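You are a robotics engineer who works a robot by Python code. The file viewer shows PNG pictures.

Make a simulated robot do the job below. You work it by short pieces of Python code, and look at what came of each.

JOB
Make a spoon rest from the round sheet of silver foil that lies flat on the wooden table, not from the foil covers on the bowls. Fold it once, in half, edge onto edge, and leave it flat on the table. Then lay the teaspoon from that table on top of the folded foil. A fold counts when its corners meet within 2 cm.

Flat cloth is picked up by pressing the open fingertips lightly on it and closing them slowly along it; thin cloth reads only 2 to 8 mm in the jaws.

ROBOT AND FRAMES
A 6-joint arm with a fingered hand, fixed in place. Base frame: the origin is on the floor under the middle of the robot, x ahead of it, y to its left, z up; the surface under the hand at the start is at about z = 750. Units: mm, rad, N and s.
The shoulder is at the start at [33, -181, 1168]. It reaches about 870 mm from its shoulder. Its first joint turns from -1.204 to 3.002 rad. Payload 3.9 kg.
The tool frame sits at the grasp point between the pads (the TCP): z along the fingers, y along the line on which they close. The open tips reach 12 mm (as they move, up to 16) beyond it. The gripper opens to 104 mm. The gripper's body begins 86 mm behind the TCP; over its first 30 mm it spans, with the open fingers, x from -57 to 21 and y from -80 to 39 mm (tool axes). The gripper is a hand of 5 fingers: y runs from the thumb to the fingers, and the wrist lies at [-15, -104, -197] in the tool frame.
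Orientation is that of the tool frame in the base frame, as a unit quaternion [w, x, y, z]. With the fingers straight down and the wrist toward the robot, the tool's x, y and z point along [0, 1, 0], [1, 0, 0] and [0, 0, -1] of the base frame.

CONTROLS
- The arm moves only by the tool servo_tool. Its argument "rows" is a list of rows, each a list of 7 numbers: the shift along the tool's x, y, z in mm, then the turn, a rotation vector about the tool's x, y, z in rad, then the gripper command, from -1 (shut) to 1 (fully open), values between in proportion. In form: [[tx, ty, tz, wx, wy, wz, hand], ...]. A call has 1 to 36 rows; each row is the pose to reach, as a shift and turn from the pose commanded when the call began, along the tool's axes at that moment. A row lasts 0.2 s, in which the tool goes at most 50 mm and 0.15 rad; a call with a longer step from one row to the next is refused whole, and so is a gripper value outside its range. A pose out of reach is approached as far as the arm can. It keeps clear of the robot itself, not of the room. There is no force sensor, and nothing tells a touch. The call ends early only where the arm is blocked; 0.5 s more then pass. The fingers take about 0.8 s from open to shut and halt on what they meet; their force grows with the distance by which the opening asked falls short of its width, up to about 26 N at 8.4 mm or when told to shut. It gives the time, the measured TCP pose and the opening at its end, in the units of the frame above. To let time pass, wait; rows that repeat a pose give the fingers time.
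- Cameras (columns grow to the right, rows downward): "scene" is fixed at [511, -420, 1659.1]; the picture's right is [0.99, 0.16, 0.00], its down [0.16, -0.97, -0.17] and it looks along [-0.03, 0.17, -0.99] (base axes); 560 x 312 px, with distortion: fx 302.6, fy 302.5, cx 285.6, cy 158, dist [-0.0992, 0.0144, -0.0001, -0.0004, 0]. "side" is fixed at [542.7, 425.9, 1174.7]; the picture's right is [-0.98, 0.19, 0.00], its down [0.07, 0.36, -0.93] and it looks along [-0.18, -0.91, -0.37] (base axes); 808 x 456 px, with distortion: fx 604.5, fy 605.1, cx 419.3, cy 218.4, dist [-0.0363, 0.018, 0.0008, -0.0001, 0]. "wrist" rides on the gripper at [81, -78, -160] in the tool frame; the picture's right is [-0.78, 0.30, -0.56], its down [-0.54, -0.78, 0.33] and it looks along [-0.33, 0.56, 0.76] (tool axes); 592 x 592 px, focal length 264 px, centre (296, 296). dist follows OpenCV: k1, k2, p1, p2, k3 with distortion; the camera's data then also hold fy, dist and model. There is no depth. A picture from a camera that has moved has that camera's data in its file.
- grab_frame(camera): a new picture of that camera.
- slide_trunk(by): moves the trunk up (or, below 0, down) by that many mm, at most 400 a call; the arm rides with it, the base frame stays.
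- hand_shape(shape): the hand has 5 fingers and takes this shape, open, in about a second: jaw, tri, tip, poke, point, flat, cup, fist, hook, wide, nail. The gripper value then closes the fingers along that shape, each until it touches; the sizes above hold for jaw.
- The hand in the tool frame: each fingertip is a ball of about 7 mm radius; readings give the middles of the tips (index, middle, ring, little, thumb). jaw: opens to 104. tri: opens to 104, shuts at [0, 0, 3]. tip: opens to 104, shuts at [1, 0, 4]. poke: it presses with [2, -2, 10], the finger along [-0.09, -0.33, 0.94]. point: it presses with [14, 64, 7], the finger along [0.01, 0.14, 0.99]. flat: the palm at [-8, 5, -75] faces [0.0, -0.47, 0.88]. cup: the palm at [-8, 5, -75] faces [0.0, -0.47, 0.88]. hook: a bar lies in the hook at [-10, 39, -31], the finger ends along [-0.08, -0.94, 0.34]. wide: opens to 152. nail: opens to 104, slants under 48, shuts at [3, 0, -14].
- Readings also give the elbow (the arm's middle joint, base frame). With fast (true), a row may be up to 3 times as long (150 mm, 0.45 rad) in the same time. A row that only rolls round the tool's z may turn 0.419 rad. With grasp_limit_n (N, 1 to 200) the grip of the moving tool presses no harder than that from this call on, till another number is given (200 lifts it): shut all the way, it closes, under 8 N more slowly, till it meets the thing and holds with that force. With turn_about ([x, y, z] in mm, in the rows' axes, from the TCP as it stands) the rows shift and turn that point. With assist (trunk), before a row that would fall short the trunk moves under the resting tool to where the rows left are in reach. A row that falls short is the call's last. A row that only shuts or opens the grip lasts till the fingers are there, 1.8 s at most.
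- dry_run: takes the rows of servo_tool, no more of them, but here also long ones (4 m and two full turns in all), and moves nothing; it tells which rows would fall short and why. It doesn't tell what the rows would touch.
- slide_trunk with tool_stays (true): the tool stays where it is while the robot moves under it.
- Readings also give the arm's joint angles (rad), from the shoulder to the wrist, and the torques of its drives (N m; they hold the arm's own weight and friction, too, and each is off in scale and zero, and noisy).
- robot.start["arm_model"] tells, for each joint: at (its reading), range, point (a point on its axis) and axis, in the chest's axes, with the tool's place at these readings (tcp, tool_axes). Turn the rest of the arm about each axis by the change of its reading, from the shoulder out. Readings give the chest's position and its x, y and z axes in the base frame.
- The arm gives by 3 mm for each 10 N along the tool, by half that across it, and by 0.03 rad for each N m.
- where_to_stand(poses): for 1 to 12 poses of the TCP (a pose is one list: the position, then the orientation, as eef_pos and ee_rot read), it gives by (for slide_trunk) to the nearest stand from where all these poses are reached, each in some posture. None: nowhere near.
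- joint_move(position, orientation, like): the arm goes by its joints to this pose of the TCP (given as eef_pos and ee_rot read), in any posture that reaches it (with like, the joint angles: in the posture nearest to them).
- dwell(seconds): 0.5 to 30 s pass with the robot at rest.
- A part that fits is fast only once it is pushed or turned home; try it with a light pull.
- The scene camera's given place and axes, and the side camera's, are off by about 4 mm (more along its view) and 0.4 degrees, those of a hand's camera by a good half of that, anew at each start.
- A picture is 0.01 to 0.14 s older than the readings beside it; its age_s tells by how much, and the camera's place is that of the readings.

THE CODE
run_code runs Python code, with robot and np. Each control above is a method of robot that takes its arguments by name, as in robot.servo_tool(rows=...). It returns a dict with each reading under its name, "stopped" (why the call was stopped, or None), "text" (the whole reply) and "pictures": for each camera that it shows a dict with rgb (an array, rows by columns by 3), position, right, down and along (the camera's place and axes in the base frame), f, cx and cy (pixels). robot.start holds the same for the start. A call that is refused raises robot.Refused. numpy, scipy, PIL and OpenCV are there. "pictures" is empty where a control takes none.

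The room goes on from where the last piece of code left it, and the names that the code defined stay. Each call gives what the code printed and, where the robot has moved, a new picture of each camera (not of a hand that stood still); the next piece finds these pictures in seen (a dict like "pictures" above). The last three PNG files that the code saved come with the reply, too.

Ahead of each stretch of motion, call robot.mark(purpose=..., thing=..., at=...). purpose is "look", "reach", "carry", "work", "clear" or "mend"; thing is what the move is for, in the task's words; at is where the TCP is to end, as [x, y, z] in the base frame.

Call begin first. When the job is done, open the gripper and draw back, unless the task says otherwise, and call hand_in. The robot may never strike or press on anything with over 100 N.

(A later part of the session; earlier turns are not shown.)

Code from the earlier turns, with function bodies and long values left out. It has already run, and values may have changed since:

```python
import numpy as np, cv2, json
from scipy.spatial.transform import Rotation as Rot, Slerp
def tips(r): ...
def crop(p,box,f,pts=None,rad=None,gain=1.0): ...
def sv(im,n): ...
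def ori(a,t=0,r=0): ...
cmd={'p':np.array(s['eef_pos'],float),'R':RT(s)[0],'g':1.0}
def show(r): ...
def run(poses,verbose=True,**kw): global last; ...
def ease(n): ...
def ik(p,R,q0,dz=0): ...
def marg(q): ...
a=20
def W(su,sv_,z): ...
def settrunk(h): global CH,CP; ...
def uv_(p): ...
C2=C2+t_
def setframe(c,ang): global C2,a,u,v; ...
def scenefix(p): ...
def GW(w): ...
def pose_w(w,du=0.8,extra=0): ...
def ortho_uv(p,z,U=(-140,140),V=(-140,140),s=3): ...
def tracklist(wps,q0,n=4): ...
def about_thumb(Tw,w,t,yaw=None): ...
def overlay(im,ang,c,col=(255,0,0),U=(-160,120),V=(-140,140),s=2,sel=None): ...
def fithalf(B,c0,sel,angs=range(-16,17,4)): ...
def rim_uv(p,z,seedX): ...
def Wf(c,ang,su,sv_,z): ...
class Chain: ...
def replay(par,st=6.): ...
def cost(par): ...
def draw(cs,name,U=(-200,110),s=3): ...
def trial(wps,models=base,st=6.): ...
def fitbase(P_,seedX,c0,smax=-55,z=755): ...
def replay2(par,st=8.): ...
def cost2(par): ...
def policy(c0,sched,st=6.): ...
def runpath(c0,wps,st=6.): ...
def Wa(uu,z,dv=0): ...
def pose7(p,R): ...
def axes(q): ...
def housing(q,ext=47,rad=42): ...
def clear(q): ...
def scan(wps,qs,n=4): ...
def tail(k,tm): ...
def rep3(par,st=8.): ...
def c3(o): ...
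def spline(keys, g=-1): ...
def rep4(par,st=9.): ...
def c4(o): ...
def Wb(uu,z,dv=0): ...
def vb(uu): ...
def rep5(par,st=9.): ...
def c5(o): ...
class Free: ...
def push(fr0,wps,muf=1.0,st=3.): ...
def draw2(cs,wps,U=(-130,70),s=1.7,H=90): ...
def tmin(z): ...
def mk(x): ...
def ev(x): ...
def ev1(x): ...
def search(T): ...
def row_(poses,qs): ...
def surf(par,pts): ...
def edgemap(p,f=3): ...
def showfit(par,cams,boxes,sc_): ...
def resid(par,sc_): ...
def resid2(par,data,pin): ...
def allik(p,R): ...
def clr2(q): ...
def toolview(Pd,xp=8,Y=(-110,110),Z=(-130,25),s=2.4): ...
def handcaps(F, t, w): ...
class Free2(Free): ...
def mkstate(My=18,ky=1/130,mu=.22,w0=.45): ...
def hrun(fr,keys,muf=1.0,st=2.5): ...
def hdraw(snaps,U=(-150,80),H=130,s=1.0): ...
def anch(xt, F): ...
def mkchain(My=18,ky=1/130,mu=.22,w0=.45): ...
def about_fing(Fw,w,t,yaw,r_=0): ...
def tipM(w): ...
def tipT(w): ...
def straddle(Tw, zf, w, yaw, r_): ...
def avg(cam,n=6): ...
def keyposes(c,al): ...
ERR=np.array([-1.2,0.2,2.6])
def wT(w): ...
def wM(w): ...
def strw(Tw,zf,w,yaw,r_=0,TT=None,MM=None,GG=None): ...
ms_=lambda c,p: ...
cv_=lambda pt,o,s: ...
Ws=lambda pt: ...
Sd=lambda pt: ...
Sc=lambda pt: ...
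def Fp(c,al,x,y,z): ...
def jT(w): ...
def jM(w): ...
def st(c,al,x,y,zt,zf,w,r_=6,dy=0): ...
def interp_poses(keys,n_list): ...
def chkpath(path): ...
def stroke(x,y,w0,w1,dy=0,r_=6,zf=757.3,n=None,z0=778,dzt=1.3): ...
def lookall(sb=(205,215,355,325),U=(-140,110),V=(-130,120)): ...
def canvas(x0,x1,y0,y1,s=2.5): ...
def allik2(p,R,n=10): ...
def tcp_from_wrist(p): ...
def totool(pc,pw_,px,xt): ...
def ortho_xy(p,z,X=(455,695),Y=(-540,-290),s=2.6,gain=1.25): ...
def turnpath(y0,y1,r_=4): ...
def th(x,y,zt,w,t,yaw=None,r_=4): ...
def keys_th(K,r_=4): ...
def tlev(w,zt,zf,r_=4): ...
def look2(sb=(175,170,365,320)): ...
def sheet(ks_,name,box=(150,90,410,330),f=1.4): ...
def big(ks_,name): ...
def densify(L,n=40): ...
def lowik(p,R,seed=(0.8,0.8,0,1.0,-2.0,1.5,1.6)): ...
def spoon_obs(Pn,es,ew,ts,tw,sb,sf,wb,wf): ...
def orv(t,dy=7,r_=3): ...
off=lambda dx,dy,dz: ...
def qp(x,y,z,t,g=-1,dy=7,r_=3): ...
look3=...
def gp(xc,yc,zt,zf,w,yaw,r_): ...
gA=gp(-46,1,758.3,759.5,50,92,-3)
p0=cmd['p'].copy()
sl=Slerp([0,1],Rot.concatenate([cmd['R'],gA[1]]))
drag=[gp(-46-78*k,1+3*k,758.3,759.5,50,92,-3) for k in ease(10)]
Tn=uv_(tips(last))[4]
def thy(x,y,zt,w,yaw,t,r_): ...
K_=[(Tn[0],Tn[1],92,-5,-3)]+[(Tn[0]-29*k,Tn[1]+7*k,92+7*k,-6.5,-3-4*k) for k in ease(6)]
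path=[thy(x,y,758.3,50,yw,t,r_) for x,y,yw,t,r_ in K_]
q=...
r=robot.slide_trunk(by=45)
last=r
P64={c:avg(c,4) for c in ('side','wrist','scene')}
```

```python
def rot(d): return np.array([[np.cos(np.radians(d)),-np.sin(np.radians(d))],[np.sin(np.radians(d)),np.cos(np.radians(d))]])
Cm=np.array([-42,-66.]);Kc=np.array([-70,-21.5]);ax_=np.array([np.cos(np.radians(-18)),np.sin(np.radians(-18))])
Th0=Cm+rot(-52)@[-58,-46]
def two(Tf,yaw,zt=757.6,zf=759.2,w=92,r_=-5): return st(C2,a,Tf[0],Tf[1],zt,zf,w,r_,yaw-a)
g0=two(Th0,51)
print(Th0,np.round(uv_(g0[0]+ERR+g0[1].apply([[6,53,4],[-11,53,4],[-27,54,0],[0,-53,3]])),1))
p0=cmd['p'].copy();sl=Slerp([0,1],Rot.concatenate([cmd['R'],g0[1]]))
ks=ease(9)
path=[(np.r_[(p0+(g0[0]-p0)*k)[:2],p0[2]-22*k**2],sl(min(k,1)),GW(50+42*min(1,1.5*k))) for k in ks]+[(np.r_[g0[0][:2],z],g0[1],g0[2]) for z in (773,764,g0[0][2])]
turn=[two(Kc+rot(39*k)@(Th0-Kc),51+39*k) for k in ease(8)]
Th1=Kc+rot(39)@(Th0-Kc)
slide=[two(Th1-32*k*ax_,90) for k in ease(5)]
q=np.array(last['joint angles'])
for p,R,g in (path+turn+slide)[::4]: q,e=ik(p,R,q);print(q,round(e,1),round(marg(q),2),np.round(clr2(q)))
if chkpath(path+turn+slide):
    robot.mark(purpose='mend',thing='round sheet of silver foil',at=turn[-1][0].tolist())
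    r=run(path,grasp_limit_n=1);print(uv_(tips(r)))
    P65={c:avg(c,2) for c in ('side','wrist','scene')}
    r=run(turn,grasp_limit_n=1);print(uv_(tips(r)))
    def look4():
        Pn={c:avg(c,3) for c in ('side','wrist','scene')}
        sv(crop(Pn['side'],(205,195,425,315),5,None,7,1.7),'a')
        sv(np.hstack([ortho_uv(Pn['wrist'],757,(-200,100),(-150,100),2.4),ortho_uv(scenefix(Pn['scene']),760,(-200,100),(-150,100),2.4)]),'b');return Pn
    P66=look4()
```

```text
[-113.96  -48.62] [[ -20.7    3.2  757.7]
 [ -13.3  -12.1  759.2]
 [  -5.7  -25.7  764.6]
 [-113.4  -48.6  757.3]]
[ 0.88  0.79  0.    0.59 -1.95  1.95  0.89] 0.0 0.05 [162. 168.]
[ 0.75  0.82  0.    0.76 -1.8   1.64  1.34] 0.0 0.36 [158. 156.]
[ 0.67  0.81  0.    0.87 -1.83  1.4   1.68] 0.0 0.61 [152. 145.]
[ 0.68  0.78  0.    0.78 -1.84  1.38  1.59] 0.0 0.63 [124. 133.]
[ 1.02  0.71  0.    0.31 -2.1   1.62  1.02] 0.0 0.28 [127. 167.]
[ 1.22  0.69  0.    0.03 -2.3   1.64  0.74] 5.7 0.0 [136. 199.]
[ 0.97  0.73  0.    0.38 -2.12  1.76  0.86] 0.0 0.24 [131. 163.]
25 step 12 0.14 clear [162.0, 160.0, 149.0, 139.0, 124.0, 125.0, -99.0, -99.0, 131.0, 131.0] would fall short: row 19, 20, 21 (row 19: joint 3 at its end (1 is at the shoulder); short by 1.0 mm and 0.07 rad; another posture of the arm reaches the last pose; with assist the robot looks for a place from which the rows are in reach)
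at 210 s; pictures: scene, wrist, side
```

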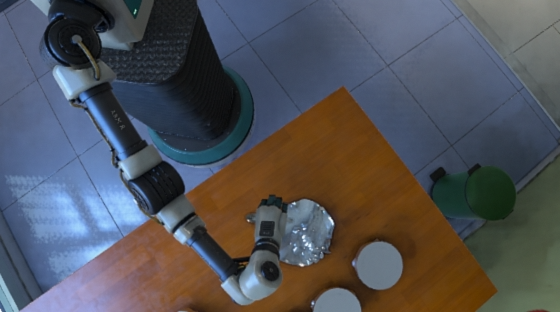

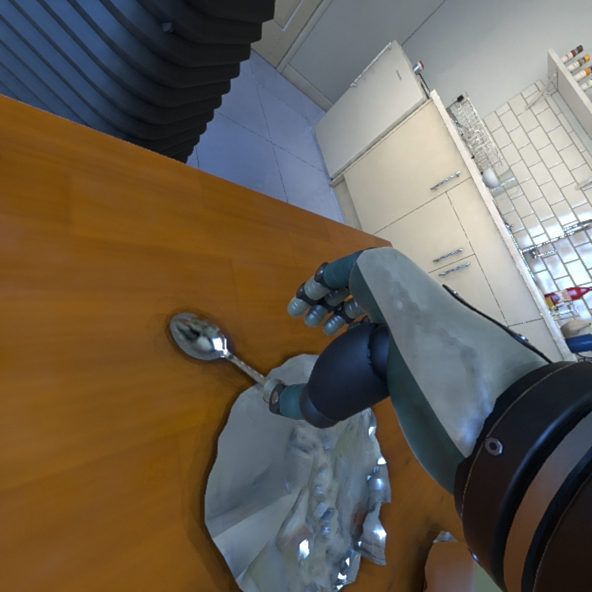

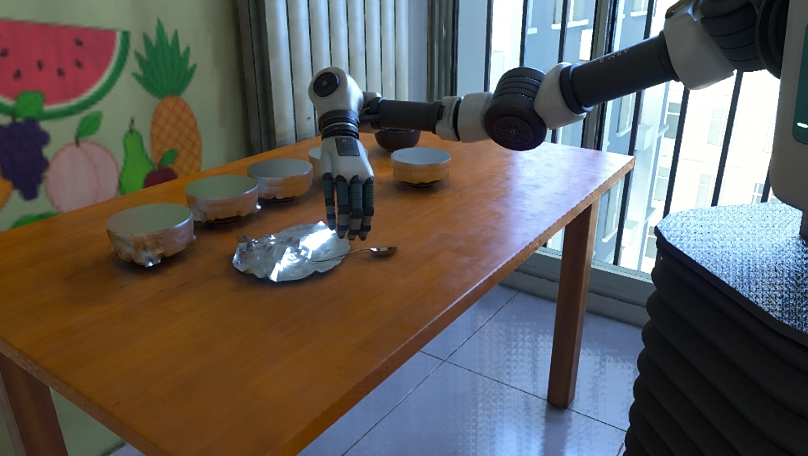

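```python
Th0=Cm+rot(-52)@[-63,-46]
g0=two(Th0,46)
p0=cmd['p'].copy();sl=Slerp([0,1],Rot.concatenate([cmd['R'],g0[1]]))
path=[(np.r_[(p0+(g0[0]-p0)*k)[:2],p0[2]-22*k**2],sl(min(k,1)),GW(50+42*min(1,1.5*k))) for k in ease(10)]+[(np.r_[g0[0][:2],z],g0[1],g0[2]) for z in (773,764,g0[0][2])]
ang=[2,7,13,20,26,31,35,38,40,40,40];sh=[0,0,0,1,4,9,15,21,27,31,32]
turn=[two(Kc+rot(a_)@(Th0-Kc)-s_*ax_,46+a_) for a_,s_ in zip(ang,sh)]
q=np.array(last['joint angles'])
for p,R,g in turn[::2]: q,e=ik(p,R,q);print(q,round(e,1),round(marg(q),2),np.round(clr2(q)))
def look4():
    Pn={c:avg(c,3) for c in ('side','wrist','scene')}
    sv(crop(Pn['side'],(205,195,425,315),5,None,7,1.7),'a')
    sv(np.hstack([ortho_uv(Pn['wrist'],757,(-200,100),(-150,100),2.4),ortho_uv(scenefix(Pn['scene']),760,(-200,100),(-150,100),2.4)]),'b');return Pn
if chkpath(path+turn):
    robot.mark(purpose='mend',thing='round sheet of silver foil',at=turn[-1][0].tolist())
    r=run(path,grasp_limit_n=1);print(uv_(tips(r)))
    P65={c:avg(c,2) for c in ('side','wrist','scene')}
    r=run(turn,grasp_limit_n=1);print(uv_(tips(r)))
    P66=look4()
    sv(np.hstack([P65['wrist']['rgb'],P66['wrist']['rgb']]),'c')
```

```text
[ 0.63  0.79  0.    0.85 -1.83  1.32  1.69] 0.0 0.69 [125. 131.]
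[ 0.74  0.76  0.    0.69 -1.87  1.45  1.45] 0.0 0.55 [124. 137.]
[ 0.89  0.73  0.    0.49 -1.99  1.59  1.18] 0.0 0.42 [125. 151.]
[ 0.96  0.73  0.    0.4  -2.06  1.68  1.01] 0.0 0.33 [128. 160.]
[ 0.95  0.74  0.    0.41 -2.08  1.73  0.93] 0.0 0.28 [129. 160.]
[ 0.91  0.75  0.    0.45 -2.05  1.74  0.95] 0.0 0.27 [129. 157.]
24 step 12 0.137 clear [162.0, 160.0, 149.0, 144.0, 126.0, 124.0, 127.0, 129.0, 129.0] every row is in reach
t 212.8 stopped None pos [ 536.5 -453.1  760.9] err [0.39 0.58 2.24] roterr(deg) [0.18 0.15 0.21] w 90.9
 tips tool [[5.6, 52.8, 4.2], [-10.5, 52.3, 4.2], [-28.0, 52.4, 1.1], [-42.3, 50.6, -16.0], [0.2, -54.1, 3.3]]
 tips world [[569.3, -411.3, 757.2], [580.5, -422.8, 758.5], [592.9, -434.7, 763.1], [600.7, -445.1, 781.3], [499.2, -492.2, 756.6]]
 q [0.597, 0.805, 0.0, 0.906, -1.822, 1.306, 1.756] tau [12.1, 10.52, -0.38, 6.05, 1.66, -0.34, -0.05]
[[ -18.15   -1.81  757.22]
 [ -12.83  -16.96  758.55]
 [  -6.6   -32.97  763.09]
 [  -3.95  -45.7   781.28]
 [-115.9   -45.43  756.6 ]]
t 215.4 stopped None pos [ 505.7 -457.1  760.8] err [ 0.8  -2.82  2.14] roterr(deg) [-0.05 -0.01  0.14] w 94.5
 tips tool [[5.6, 52.8, 4.2], [-10.5, 52.3, 4.2], [-28.0, 52.4, 1.1], [-41.8, 52.1, -16.5], [-1.4, -54.1, 3.0]]
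 tips world [[504.1, -404.0, 757.0], [520.0, -405.6, 758.4], [537.2, -406.7, 763.0], [549.3, -408.2, 781.8], [503.7, -511.1, 757.0]]
 q [0.892, 0.75, 0.0, 0.496, -2.037, 1.747, 0.976] tau [12.46, 8.32, -0.31, 5.13, 1.23, 0.3, 0.0]
[[ -74.2    32.4   757.02]
 [ -60.41   24.2   758.42]
 [ -45.37   15.93  763.04]
 [ -34.97    9.5   781.77]
 [-119.79  -64.56  757.02]]
at 216 s; pictures: scene, wrist, side, a.png, b.png, c.png
```

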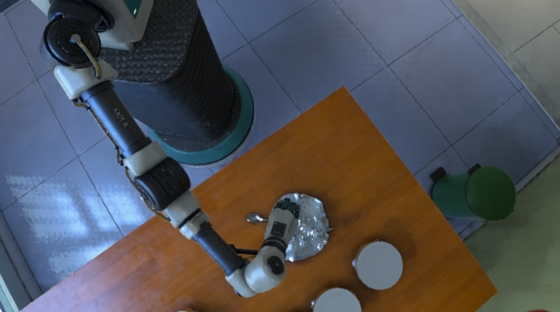

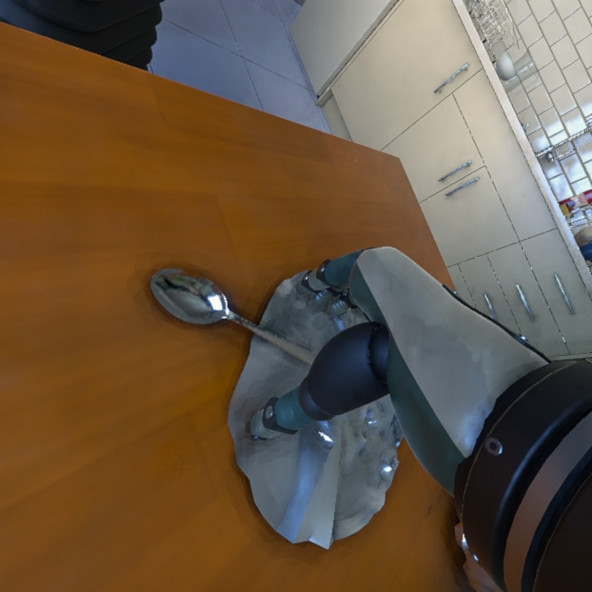

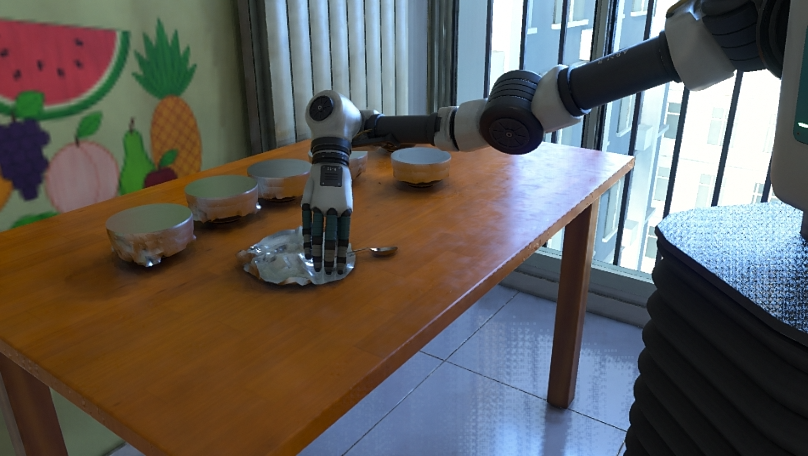

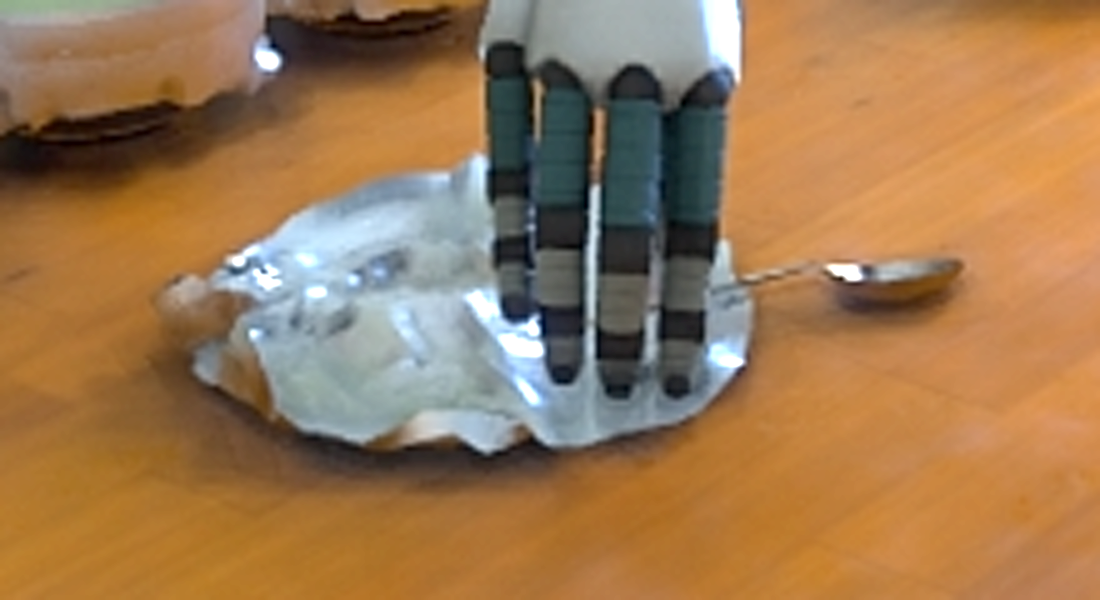

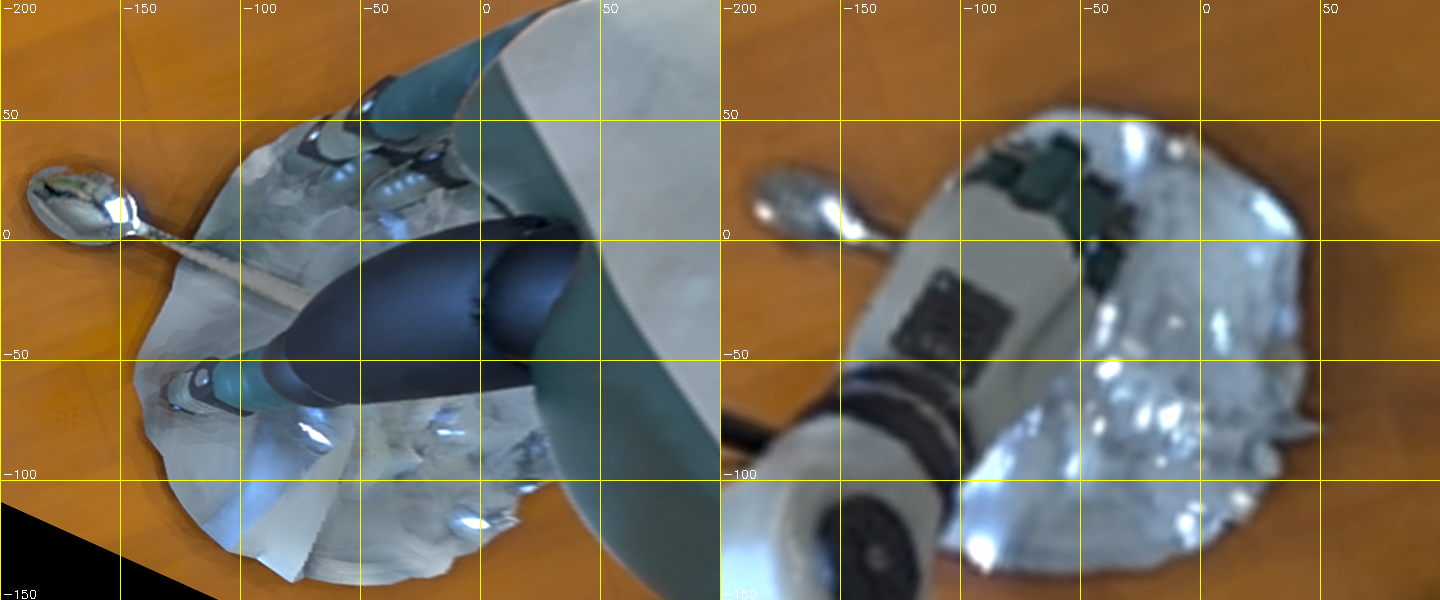

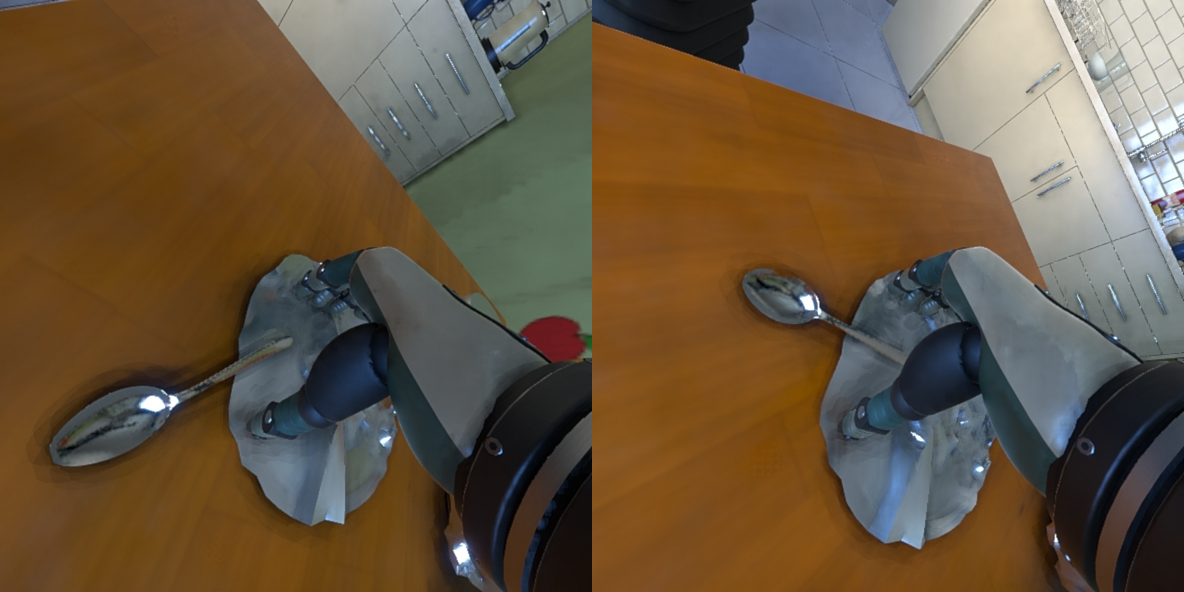

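```python
Th1=Kc+rot(40)@(Th0-Kc)-32*ax_;K2=np.array([-70,-25.]);ax2=np.array([np.cos(np.radians(-21)),np.sin(np.radians(-21))])
more=[two(K2+rot(8*k)@(Th1-K2)-19*k*ax2,86+8*k) for k in ease(5)]
q=np.array(last['joint angles'])
for p,R,g in more[::2]: q,e=ik(p,R,q);print(q,round(e,1),round(marg(q),2),np.round(clr2(q)))
if chkpath(more):
    robot.mark(purpose='mend',thing='round sheet of silver foil',at=more[-1][0].tolist())
    r=run(more,grasp_limit_n=1);print(uv_(tips(r)))
    P67=look4()
```

```text
[ 0.91  0.75  0.    0.45 -2.05  1.75  0.94] 0.0 0.26 [129. 157.]
[ 0.91  0.75  0.    0.45 -2.08  1.79  0.87] 0.0 0.22 [131. 158.]
[ 0.91  0.76  0.    0.45 -2.09  1.82  0.82] 0.0 0.19 [132. 159.]
5 step 6 0.041 clear [129.0, 131.0, 132.0] every row is in reach
t 217.0 stopped None pos [ 487.4 -460.8  761.2] err [ 1.2  -1.24  2.54] roterr(deg) [0.05 0.03 0.29] w 91.5
 tips tool [[6.1, 51.8, 3.4], [-10.5, 51.7, 3.8], [-27.6, 47.0, -0.3], [-43.0, 48.5, -15.9], [-1.4, -54.1, 3.0]]
 tips world [[477.8, -409.5, 758.3], [494.3, -408.4, 759.3], [511.3, -411.9, 764.8], [525.1, -409.7, 781.7], [493.1, -514.6, 757.3]]
 q [0.894, 0.763, 0.0, 0.489, -2.079, 1.833, 0.846] tau [12.65, 7.97, -0.3, 4.78, 1.3, 0.44, -0.06]
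[[-100.38   38.52  758.26]
 [ -84.92   32.54  759.3 ]
 [ -71.01   22.15  764.77]
 [ -57.51   18.31  781.68]
 [-130.86  -63.17  757.32]]
at 217 s; pictures: scene, wrist, side, a.png, b.png
```

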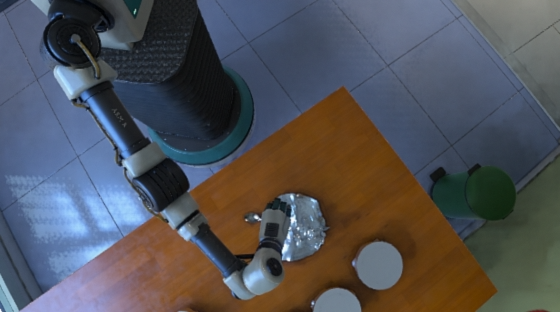

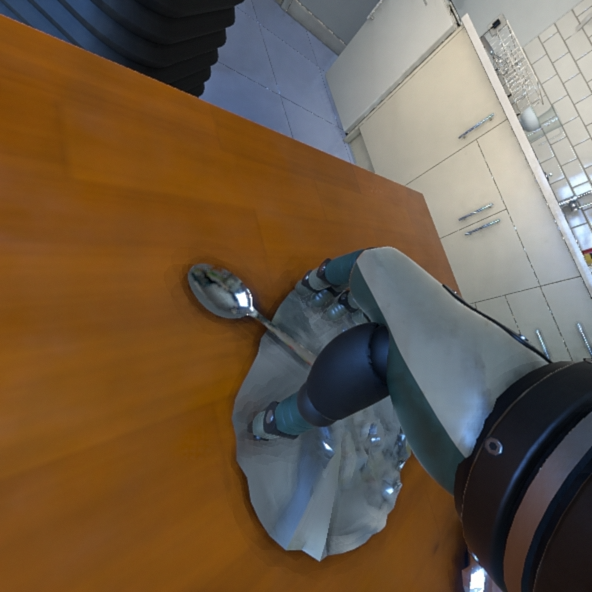

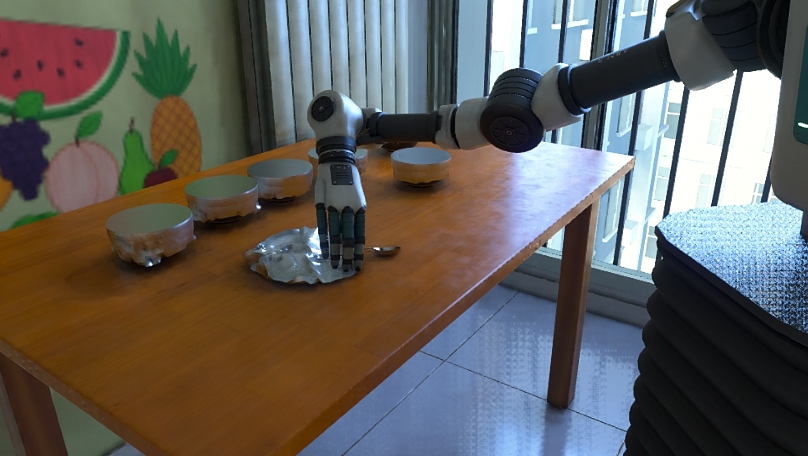

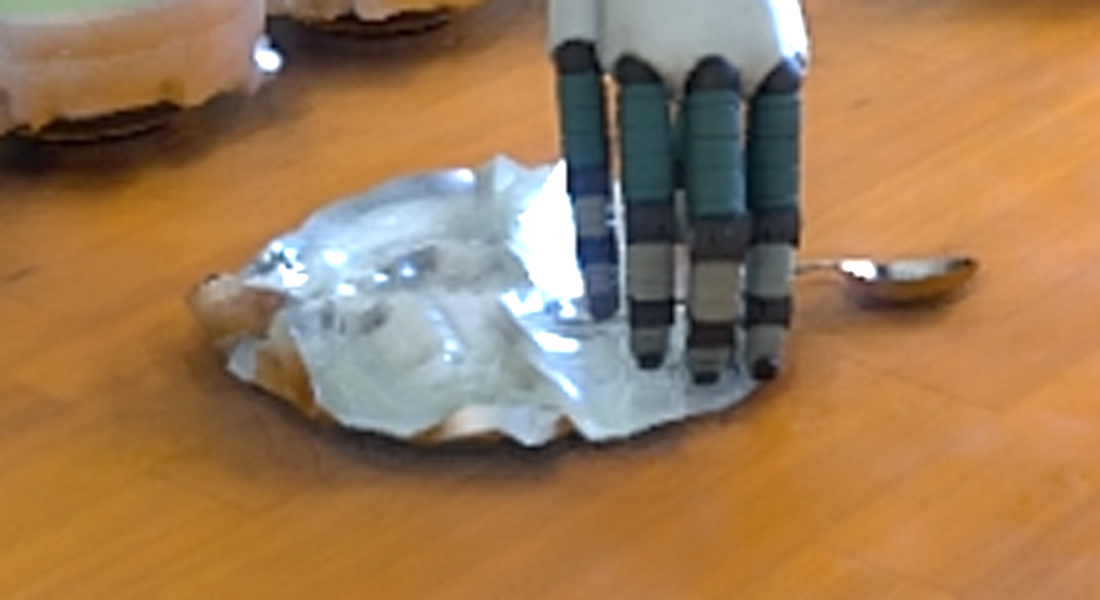

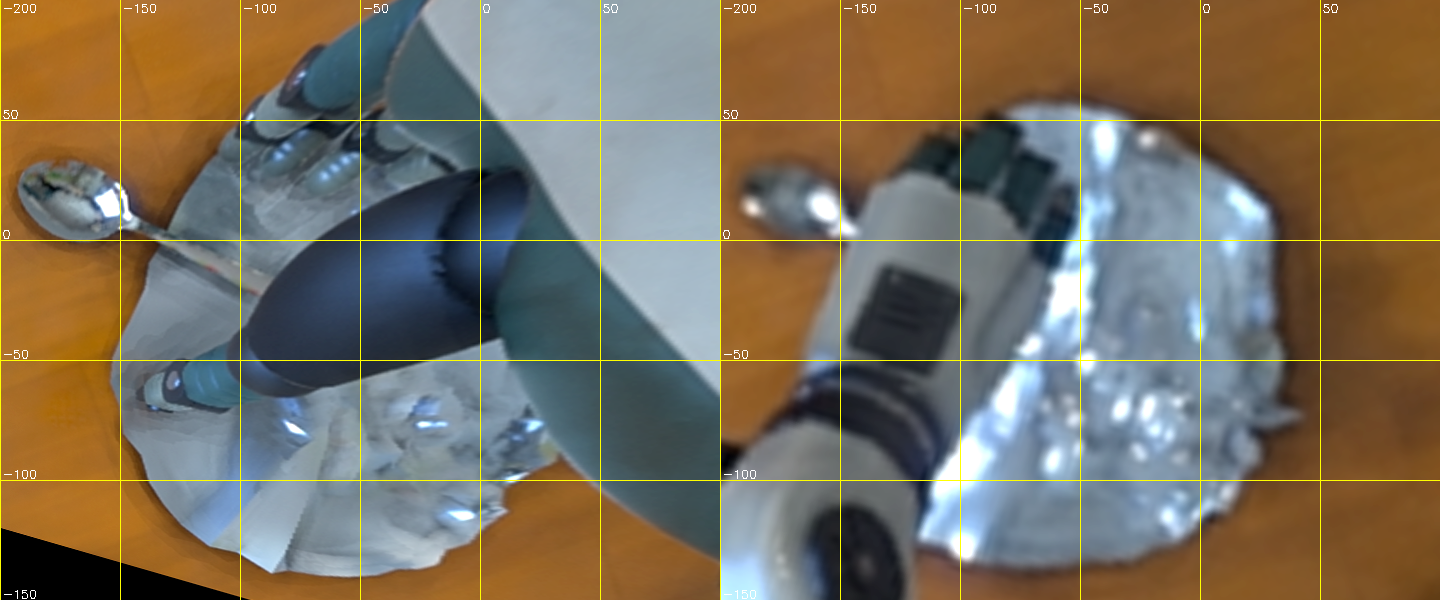

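```python
E0=W(-64,-27,0)[:2];setframe(E0,4);print(E0)
def two2(x,y,w,zt=756.8,zf=757.6,r_=4,dy=0): return st(C2,a,x,y,zt,zf,w,r_,dy)
g0=two2(-56,16,58)
p0=cmd['p'].copy();sl=Slerp([0,1],Rot.concatenate([cmd['R'],g0[1]]))
path=[(p0+[0,0,10],cmd['R'],cmd['g'])]
ks=ease(15)
zz=[783,791,795,797,798,798,798,798,798,797,796,794,792,790,788]
path+=[(np.r_[(p0+(g0[0]-p0)*k)[:2],z],sl(min(k,1)),GW(92-38*min(1,1.4*k))) for k,z in zip(ks,zz)]
q=np.array(last['joint angles'])
for p,R,g in (path+[g0,two2(-73,16,88)])[::3]+[g0]: q,e=ik(p,R,q);print(q,round(e,1),round(marg(q),2),np.round(clr2(q)))
if chkpath(path):
    robot.mark(purpose='mend',thing='round sheet of silver foil',at=g0[0].tolist())
    r=run(path,grasp_limit_n=200);print(uv_(tips(r)))
    def look5(U=(-150,140),V=(-125,115),sb=(205,185,425,305)):
        Pn={c:avg(c,3) for c in ('side','wrist','scene')}
        sv(crop(Pn['side'],sb,5,None,7,1.7),'a')
        sv(np.hstack([ortho_uv(Pn['wrist'],757,U,V,2.4),ortho_uv(scenefix(Pn['scene']),760,U,V,2.4)]),'b');return Pn
    P68=look5()
```

```text
[ 538.41 -453.52]
[ 0.91  0.77  0.    0.49 -2.08  1.84  0.85] 0.0 0.17 [141. 162.]
[ 0.83  0.81  0.    0.65 -1.93  1.81  1.09] 0.0 0.2 [161. 164.]
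[ 0.64  0.86  0.    0.86 -1.72  1.57  1.53] 0.0 0.44 [157. 153.]
[ 0.43  0.93  0.    1.11 -1.65  1.24  2.06] 0.0 0.77 [160. 148.]
[ 0.33  0.97  0.    1.29 -1.8   1.03  2.59] 0.0 0.41 [171. 151.]
[ 0.31  0.97  0.    1.34 -1.93  0.98  2.83] 0.0 0.17 [175. 149.]
[ 0.29  0.92  0.    1.29 -1.95  0.94  2.78] 0.0 0.22 [143. 134.]
16 step 14 0.157 clear [141.0, 161.0, 153.0, 148.0, 151.0, 149.0, 149.0] every row is in reach
at 217 s; pictures: scene, wrist, side
```

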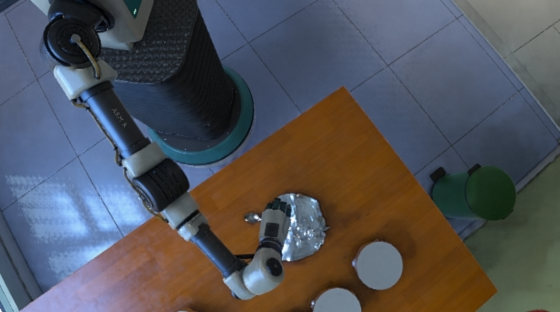

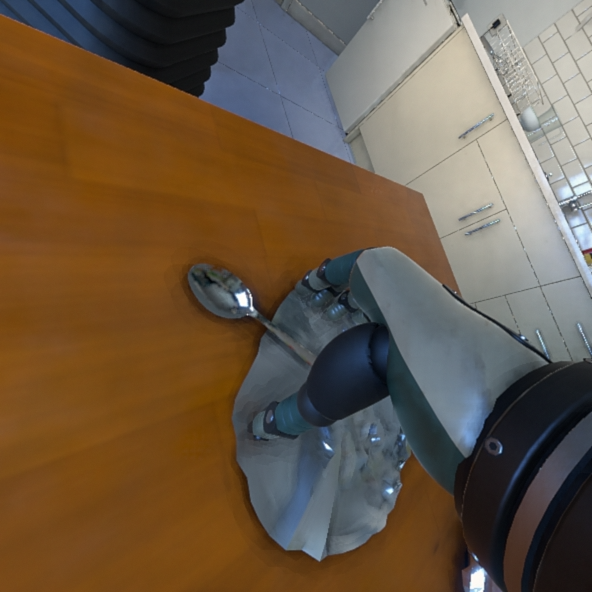

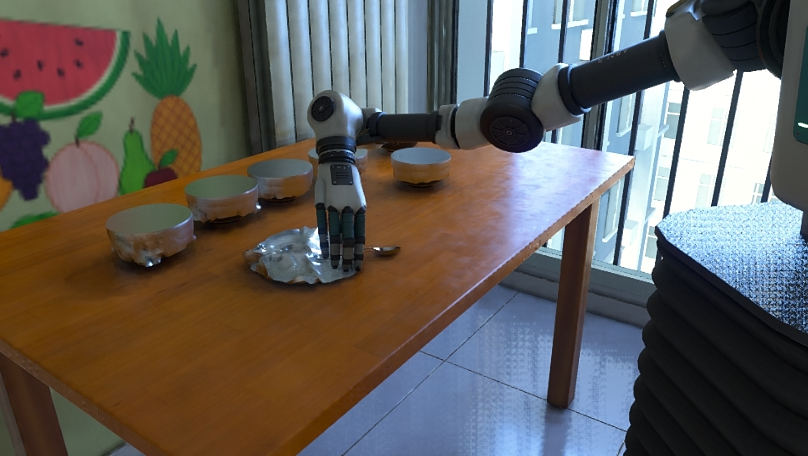

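```python
path=[(p0+[0,0,10],cmd['R'],cmd['g'])]
ks=np.interp(np.linspace(0,1,15)[1:],[0,.12,.88,1],[0,.07,.93,1])
zz=[783,791,795,797,798,798,798,798,797,796,794,792,790,788]
path+=[(np.r_[(p0+(g0[0]-p0)*k)[:2],z],sl(min(k,1)),GW(92-38*min(1,1.4*k))) for k,z in zip(ks,zz)]
def look5(U=(-150,140),V=(-125,115),sb=(205,185,425,305)):
    Pn={c:avg(c,3) for c in ('side','wrist','scene')}
    sv(crop(Pn['side'],sb,5,None,7,1.7),'a')
    sv(np.hstack([ortho_uv(Pn['wrist'],757,U,V,2.4),ortho_uv(scenefix(Pn['scene']),760,U,V,2.4)]),'b');return Pn
if chkpath(path):
    robot.mark(purpose='mend',thing='round sheet of silver foil',at=g0[0].tolist())
    r=run(path,grasp_limit_n=200);print(uv_(tips(r)))
    P68=look5()
```

```text
15 step 14 0.127 clear [141.0, 158.0, 151.0, 148.0, 150.0, 149.0] every row is in reach
t 221.0 stopped None pos [ 517.5 -440.7  790.1] err [-1.43 -1.19  2.1 ] roterr(deg) [ 0.06 -0.21  0.13] w 53.0
 tips tool [[6.2, 34.4, 3.4], [-10.6, 33.9, 4.4], [-27.9, 35.3, -0.6], [-43.2, 36.8, -12.0], [-0.1, -34.8, 3.7]]
 tips world [[551.4, -431.8, 788.6], [552.2, -448.5, 786.4], [554.7, -466.0, 790.3], [556.9, -481.9, 800.6], [483.0, -443.0, 784.9]]
 q [0.293, 0.988, 0.0, 1.367, -1.929, 0.984, 2.854] tau [9.73, 11.27, -0.26, 4.1, 1.34, -0.8, -0.14]
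[[ 14.52  20.75 788.65]
 [ 14.15   4.06 786.45]
 [ 15.43 -13.55 790.27]
 [ 16.51 -29.61 800.62]
 [-54.57  14.33 784.89]]
at 221 s; pictures: scene, wrist, side, a.png, b.png
```

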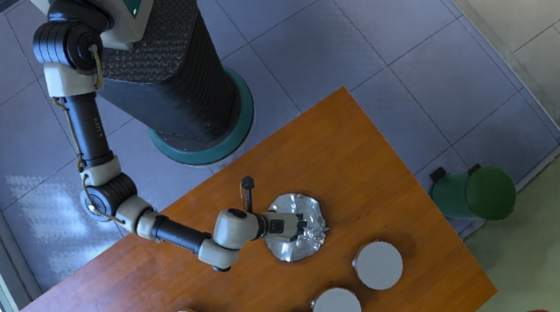

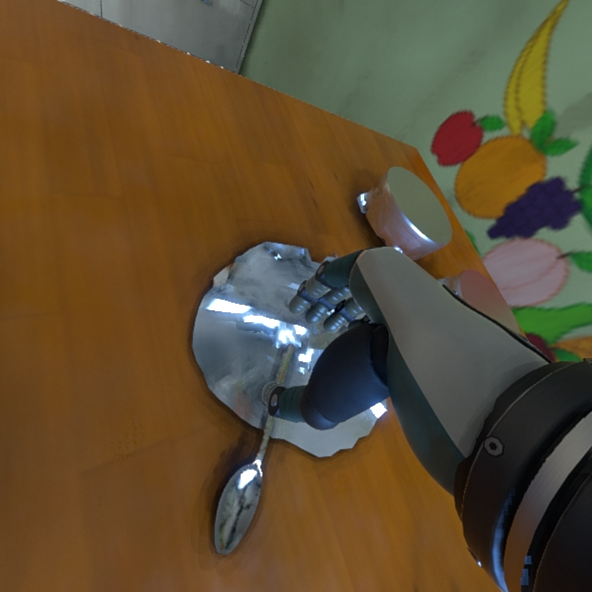

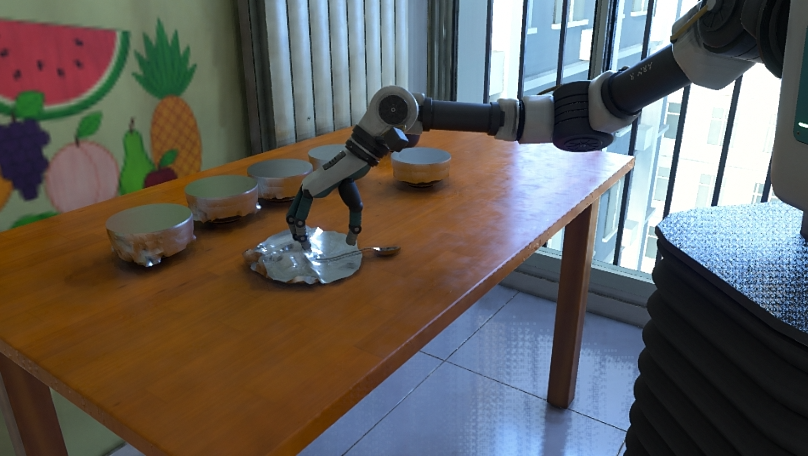

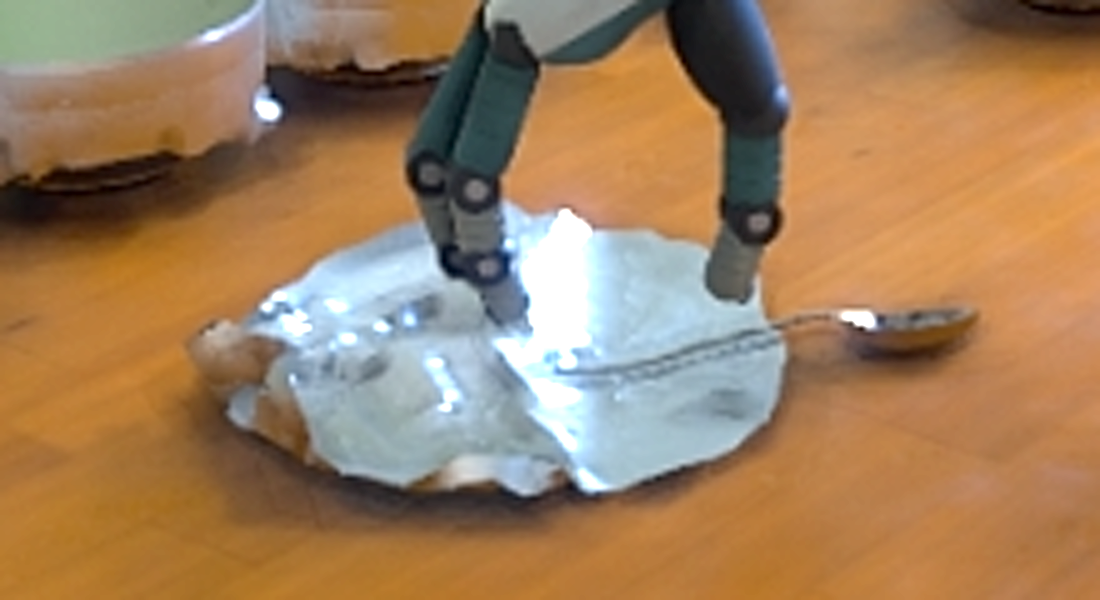

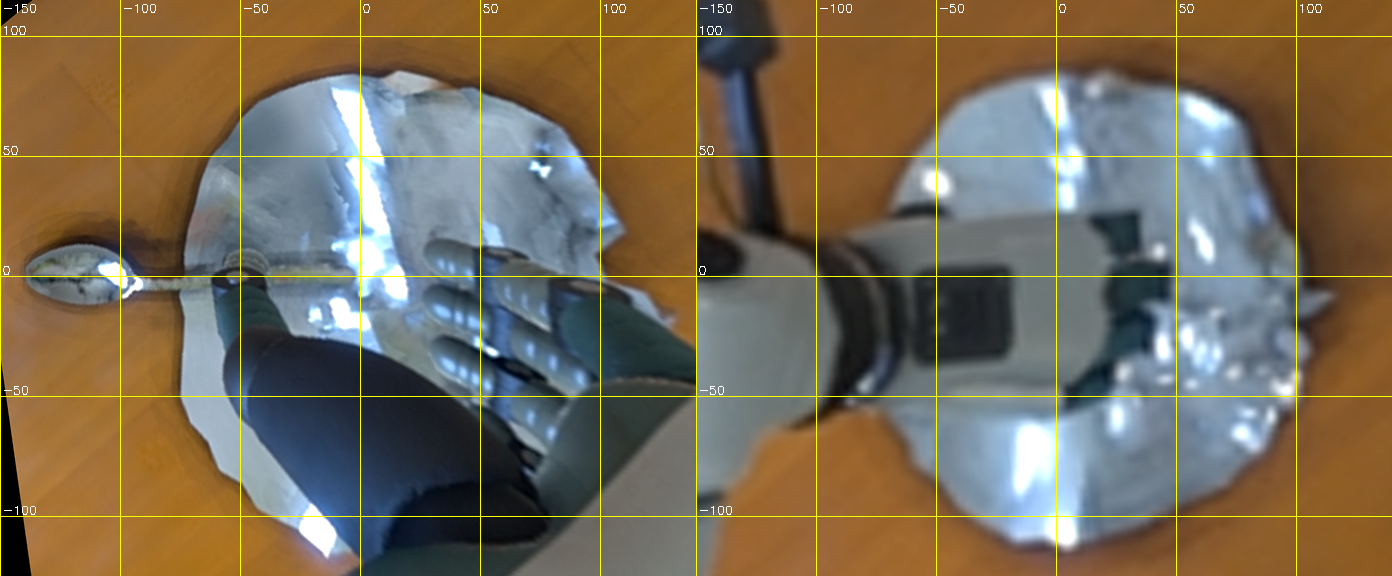

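```python
g0=two2(-55,17.5,58)
path=[(np.r_[g0[0][:2],z],g0[1],GW(w)) for z,w in ((778,54),(769,58),(762.5,58),(g0[0][2],58))]
path+=[two2(-55-dx,17.5,w) for dx,w in ((0,63),(1,69),(2,75),(4,81),(6,87))]
if chkpath(path):
    robot.mark(purpose='mend',thing='round sheet of silver foil',at=path[-1][0].tolist())
    r=run(path,grasp_limit_n=1);print(uv_(tips(r)))
    P69=look5()
```

```text
9 step 10 0.003 clear [143.0, 133.0, 130.0, 129.0] every row is in reach
t 223.2 stopped None pos [ 527.5 -437.7  762. ] err [-0.84 -0.35  3.67] roterr(deg) [ 0.24 -0.05  0.16] w 88.3
 tips tool [[6.8, 49.6, 4.0], [-10.8, 49.7, 3.4], [-27.4, 49.9, -0.3], [-42.3, 48.8, -14.1], [0.1, -55.5, 2.5]]
 tips world [[576.5, -427.0, 760.0], [577.9, -444.6, 759.3], [579.3, -461.4, 761.8], [579.0, -477.3, 774.4], [472.2, -441.4, 757.9]]
 q [0.34, 0.895, 0.0, 1.281, -1.991, 0.99, 2.786] tau [7.83, 10.28, -0.33, 3.78, 0.9, -0.39, -0.15]
[[ 39.89  23.75 759.98]
 [ 40.05   6.16 759.28]
 [ 40.23 -10.67 761.75]
 [ 38.8  -26.55 774.37]
 [-65.18  16.67 757.87]]
at 224 s; pictures: scene, wrist, side, a.png, b.png
```

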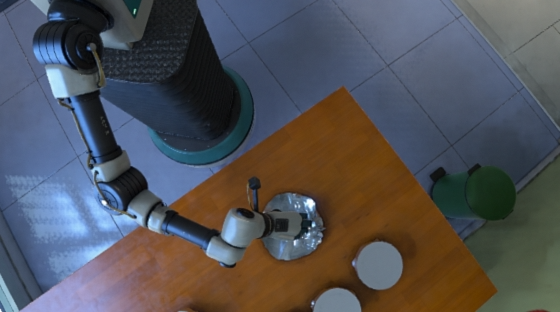

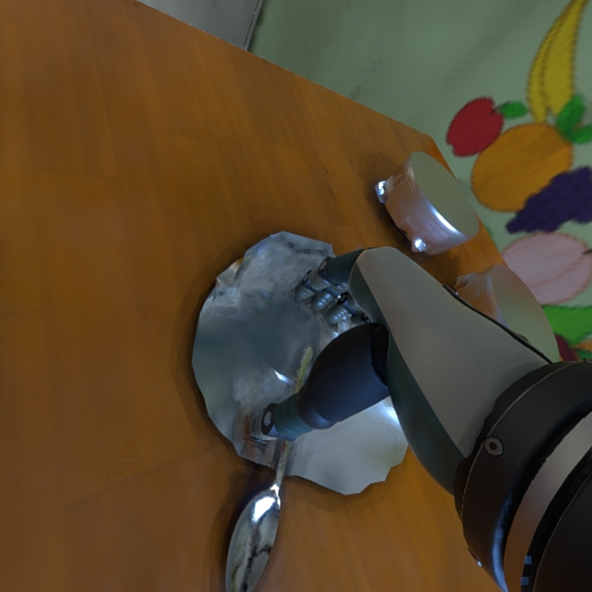

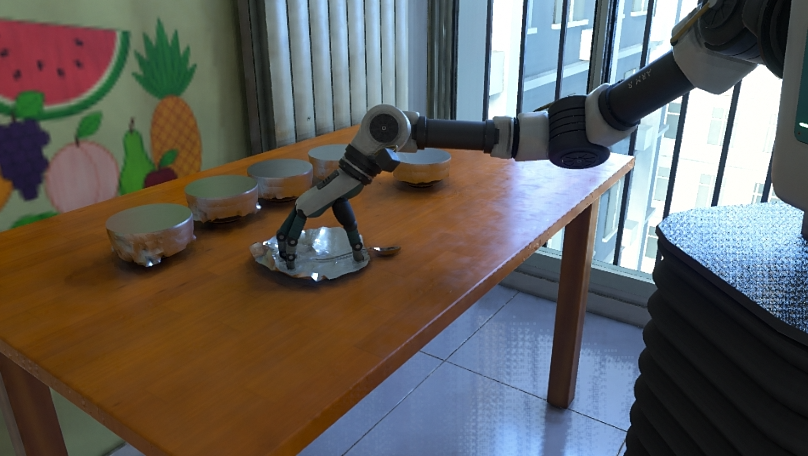

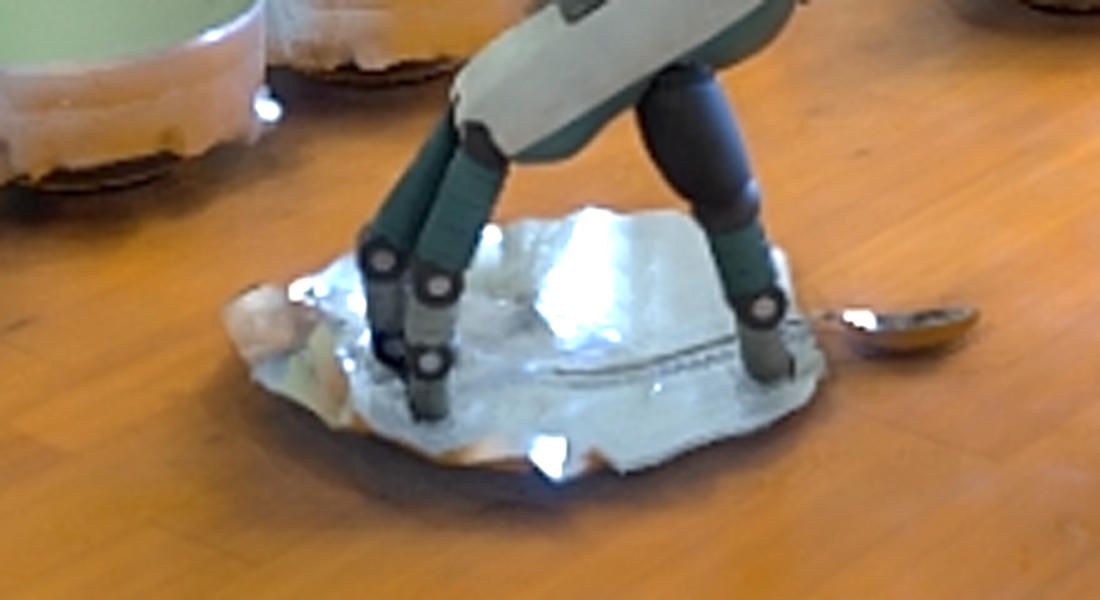

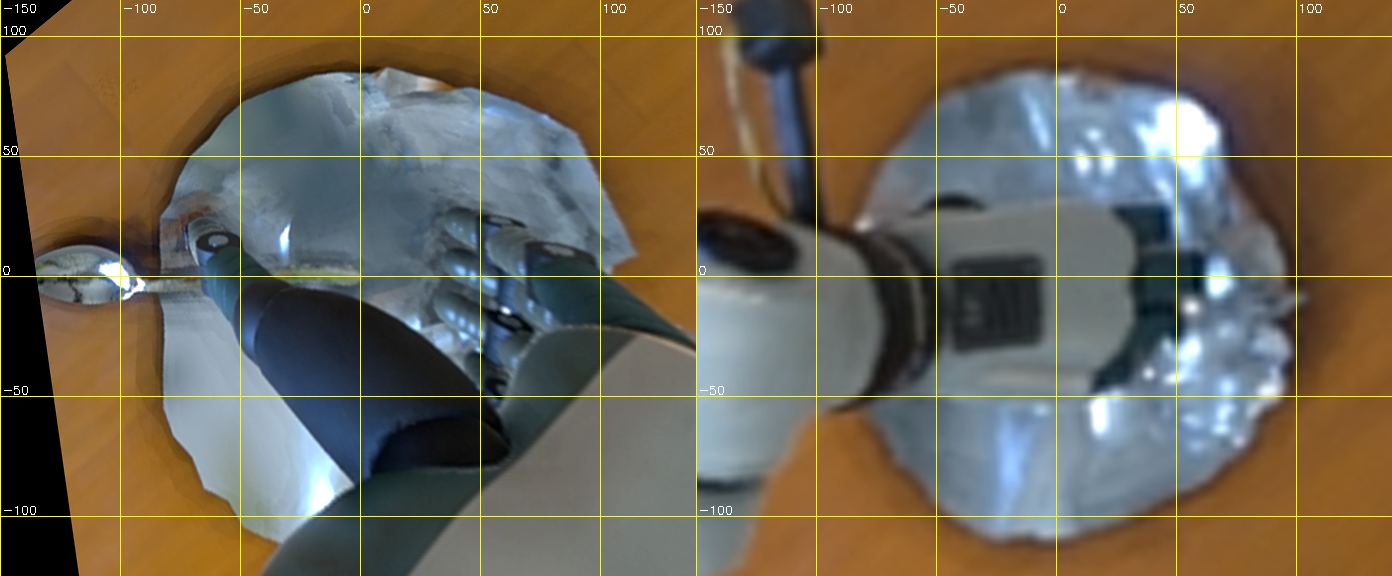

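```python
path=[two2(-61-dx,17.5,87) for dx in (3,7.5,10.5)]
r=run(path,grasp_limit_n=1,verbose=False)
P70={c:avg(c,2) for c in ('side','wrist')}
sv(ortho_uv(P70['wrist'],757,(-150,140),(-125,115),2.4),'c')
def qp(x,y,z,t,g=-1,dy=7,r_=3):
    R=orv(t,dy,r_);return (W(x,y,z)-R.apply([0,0,4])-np.array([-1.0,-0.6,1.8]),R,g)
gh=qp(82,-10,815,0,GW(40))
p0=cmd['p'].copy();sl=Slerp([0,1],Rot.concatenate([cmd['R'],gh[1]]))
path=[(np.r_[(p0+(gh[0]-p0)*k)[:2],z],sl(k),GW(w)) for k,z,w in zip([0,0,.08,.25,.5,.75,.93,1],[768,784,801,813,819,820,818,gh[0][2]],[87,82,70,56,44,38,36,40])]
if chkpath(path):
    robot.mark(purpose='reach',thing='round sheet of silver foil',at=W(82,-10,775).tolist())
    r=run(path,grasp_limit_n=200);print(uv_(tips(r)))
    P71=look5()
```

```text
8 step 27 0.032 clear [139.0, 147.0, 163.0, 168.0] every row is in reach
t 226.9 stopped None pos [ 621.8 -459.2  815.8] err [-0.14 -1.82 -1.39] roterr(deg) [0.4  0.23 0.13] w 39.5
 tips tool [[6.2, 26.6, 4.0], [-11.0, 26.7, 4.0], [-27.4, 28.2, 0.2], [-42.8, 28.6, -12.4], [-0.3, -27.7, 2.8]]
 tips world [[646.6, -447.8, 812.1], [650.1, -464.6, 811.1], [654.7, -480.6, 813.9], [658.3, -496.3, 825.5], [594.6, -464.7, 813.1]]
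 q [0.887, 0.71, 0.0, 0.787, -2.199, 1.213, 2.426] tau [15.82, 7.65, -0.31, 7.46, 1.5, -0.61, -0.05]
[[108.38  -1.81 812.11]
 [110.61 -18.83 811.08]
 [114.16 -35.11 813.88]
 [116.59 -51.06 825.54]
 [ 55.32 -15.05 813.06]]
at 227 s; pictures: scene, wrist, side, c.png, a.png, b.png
```

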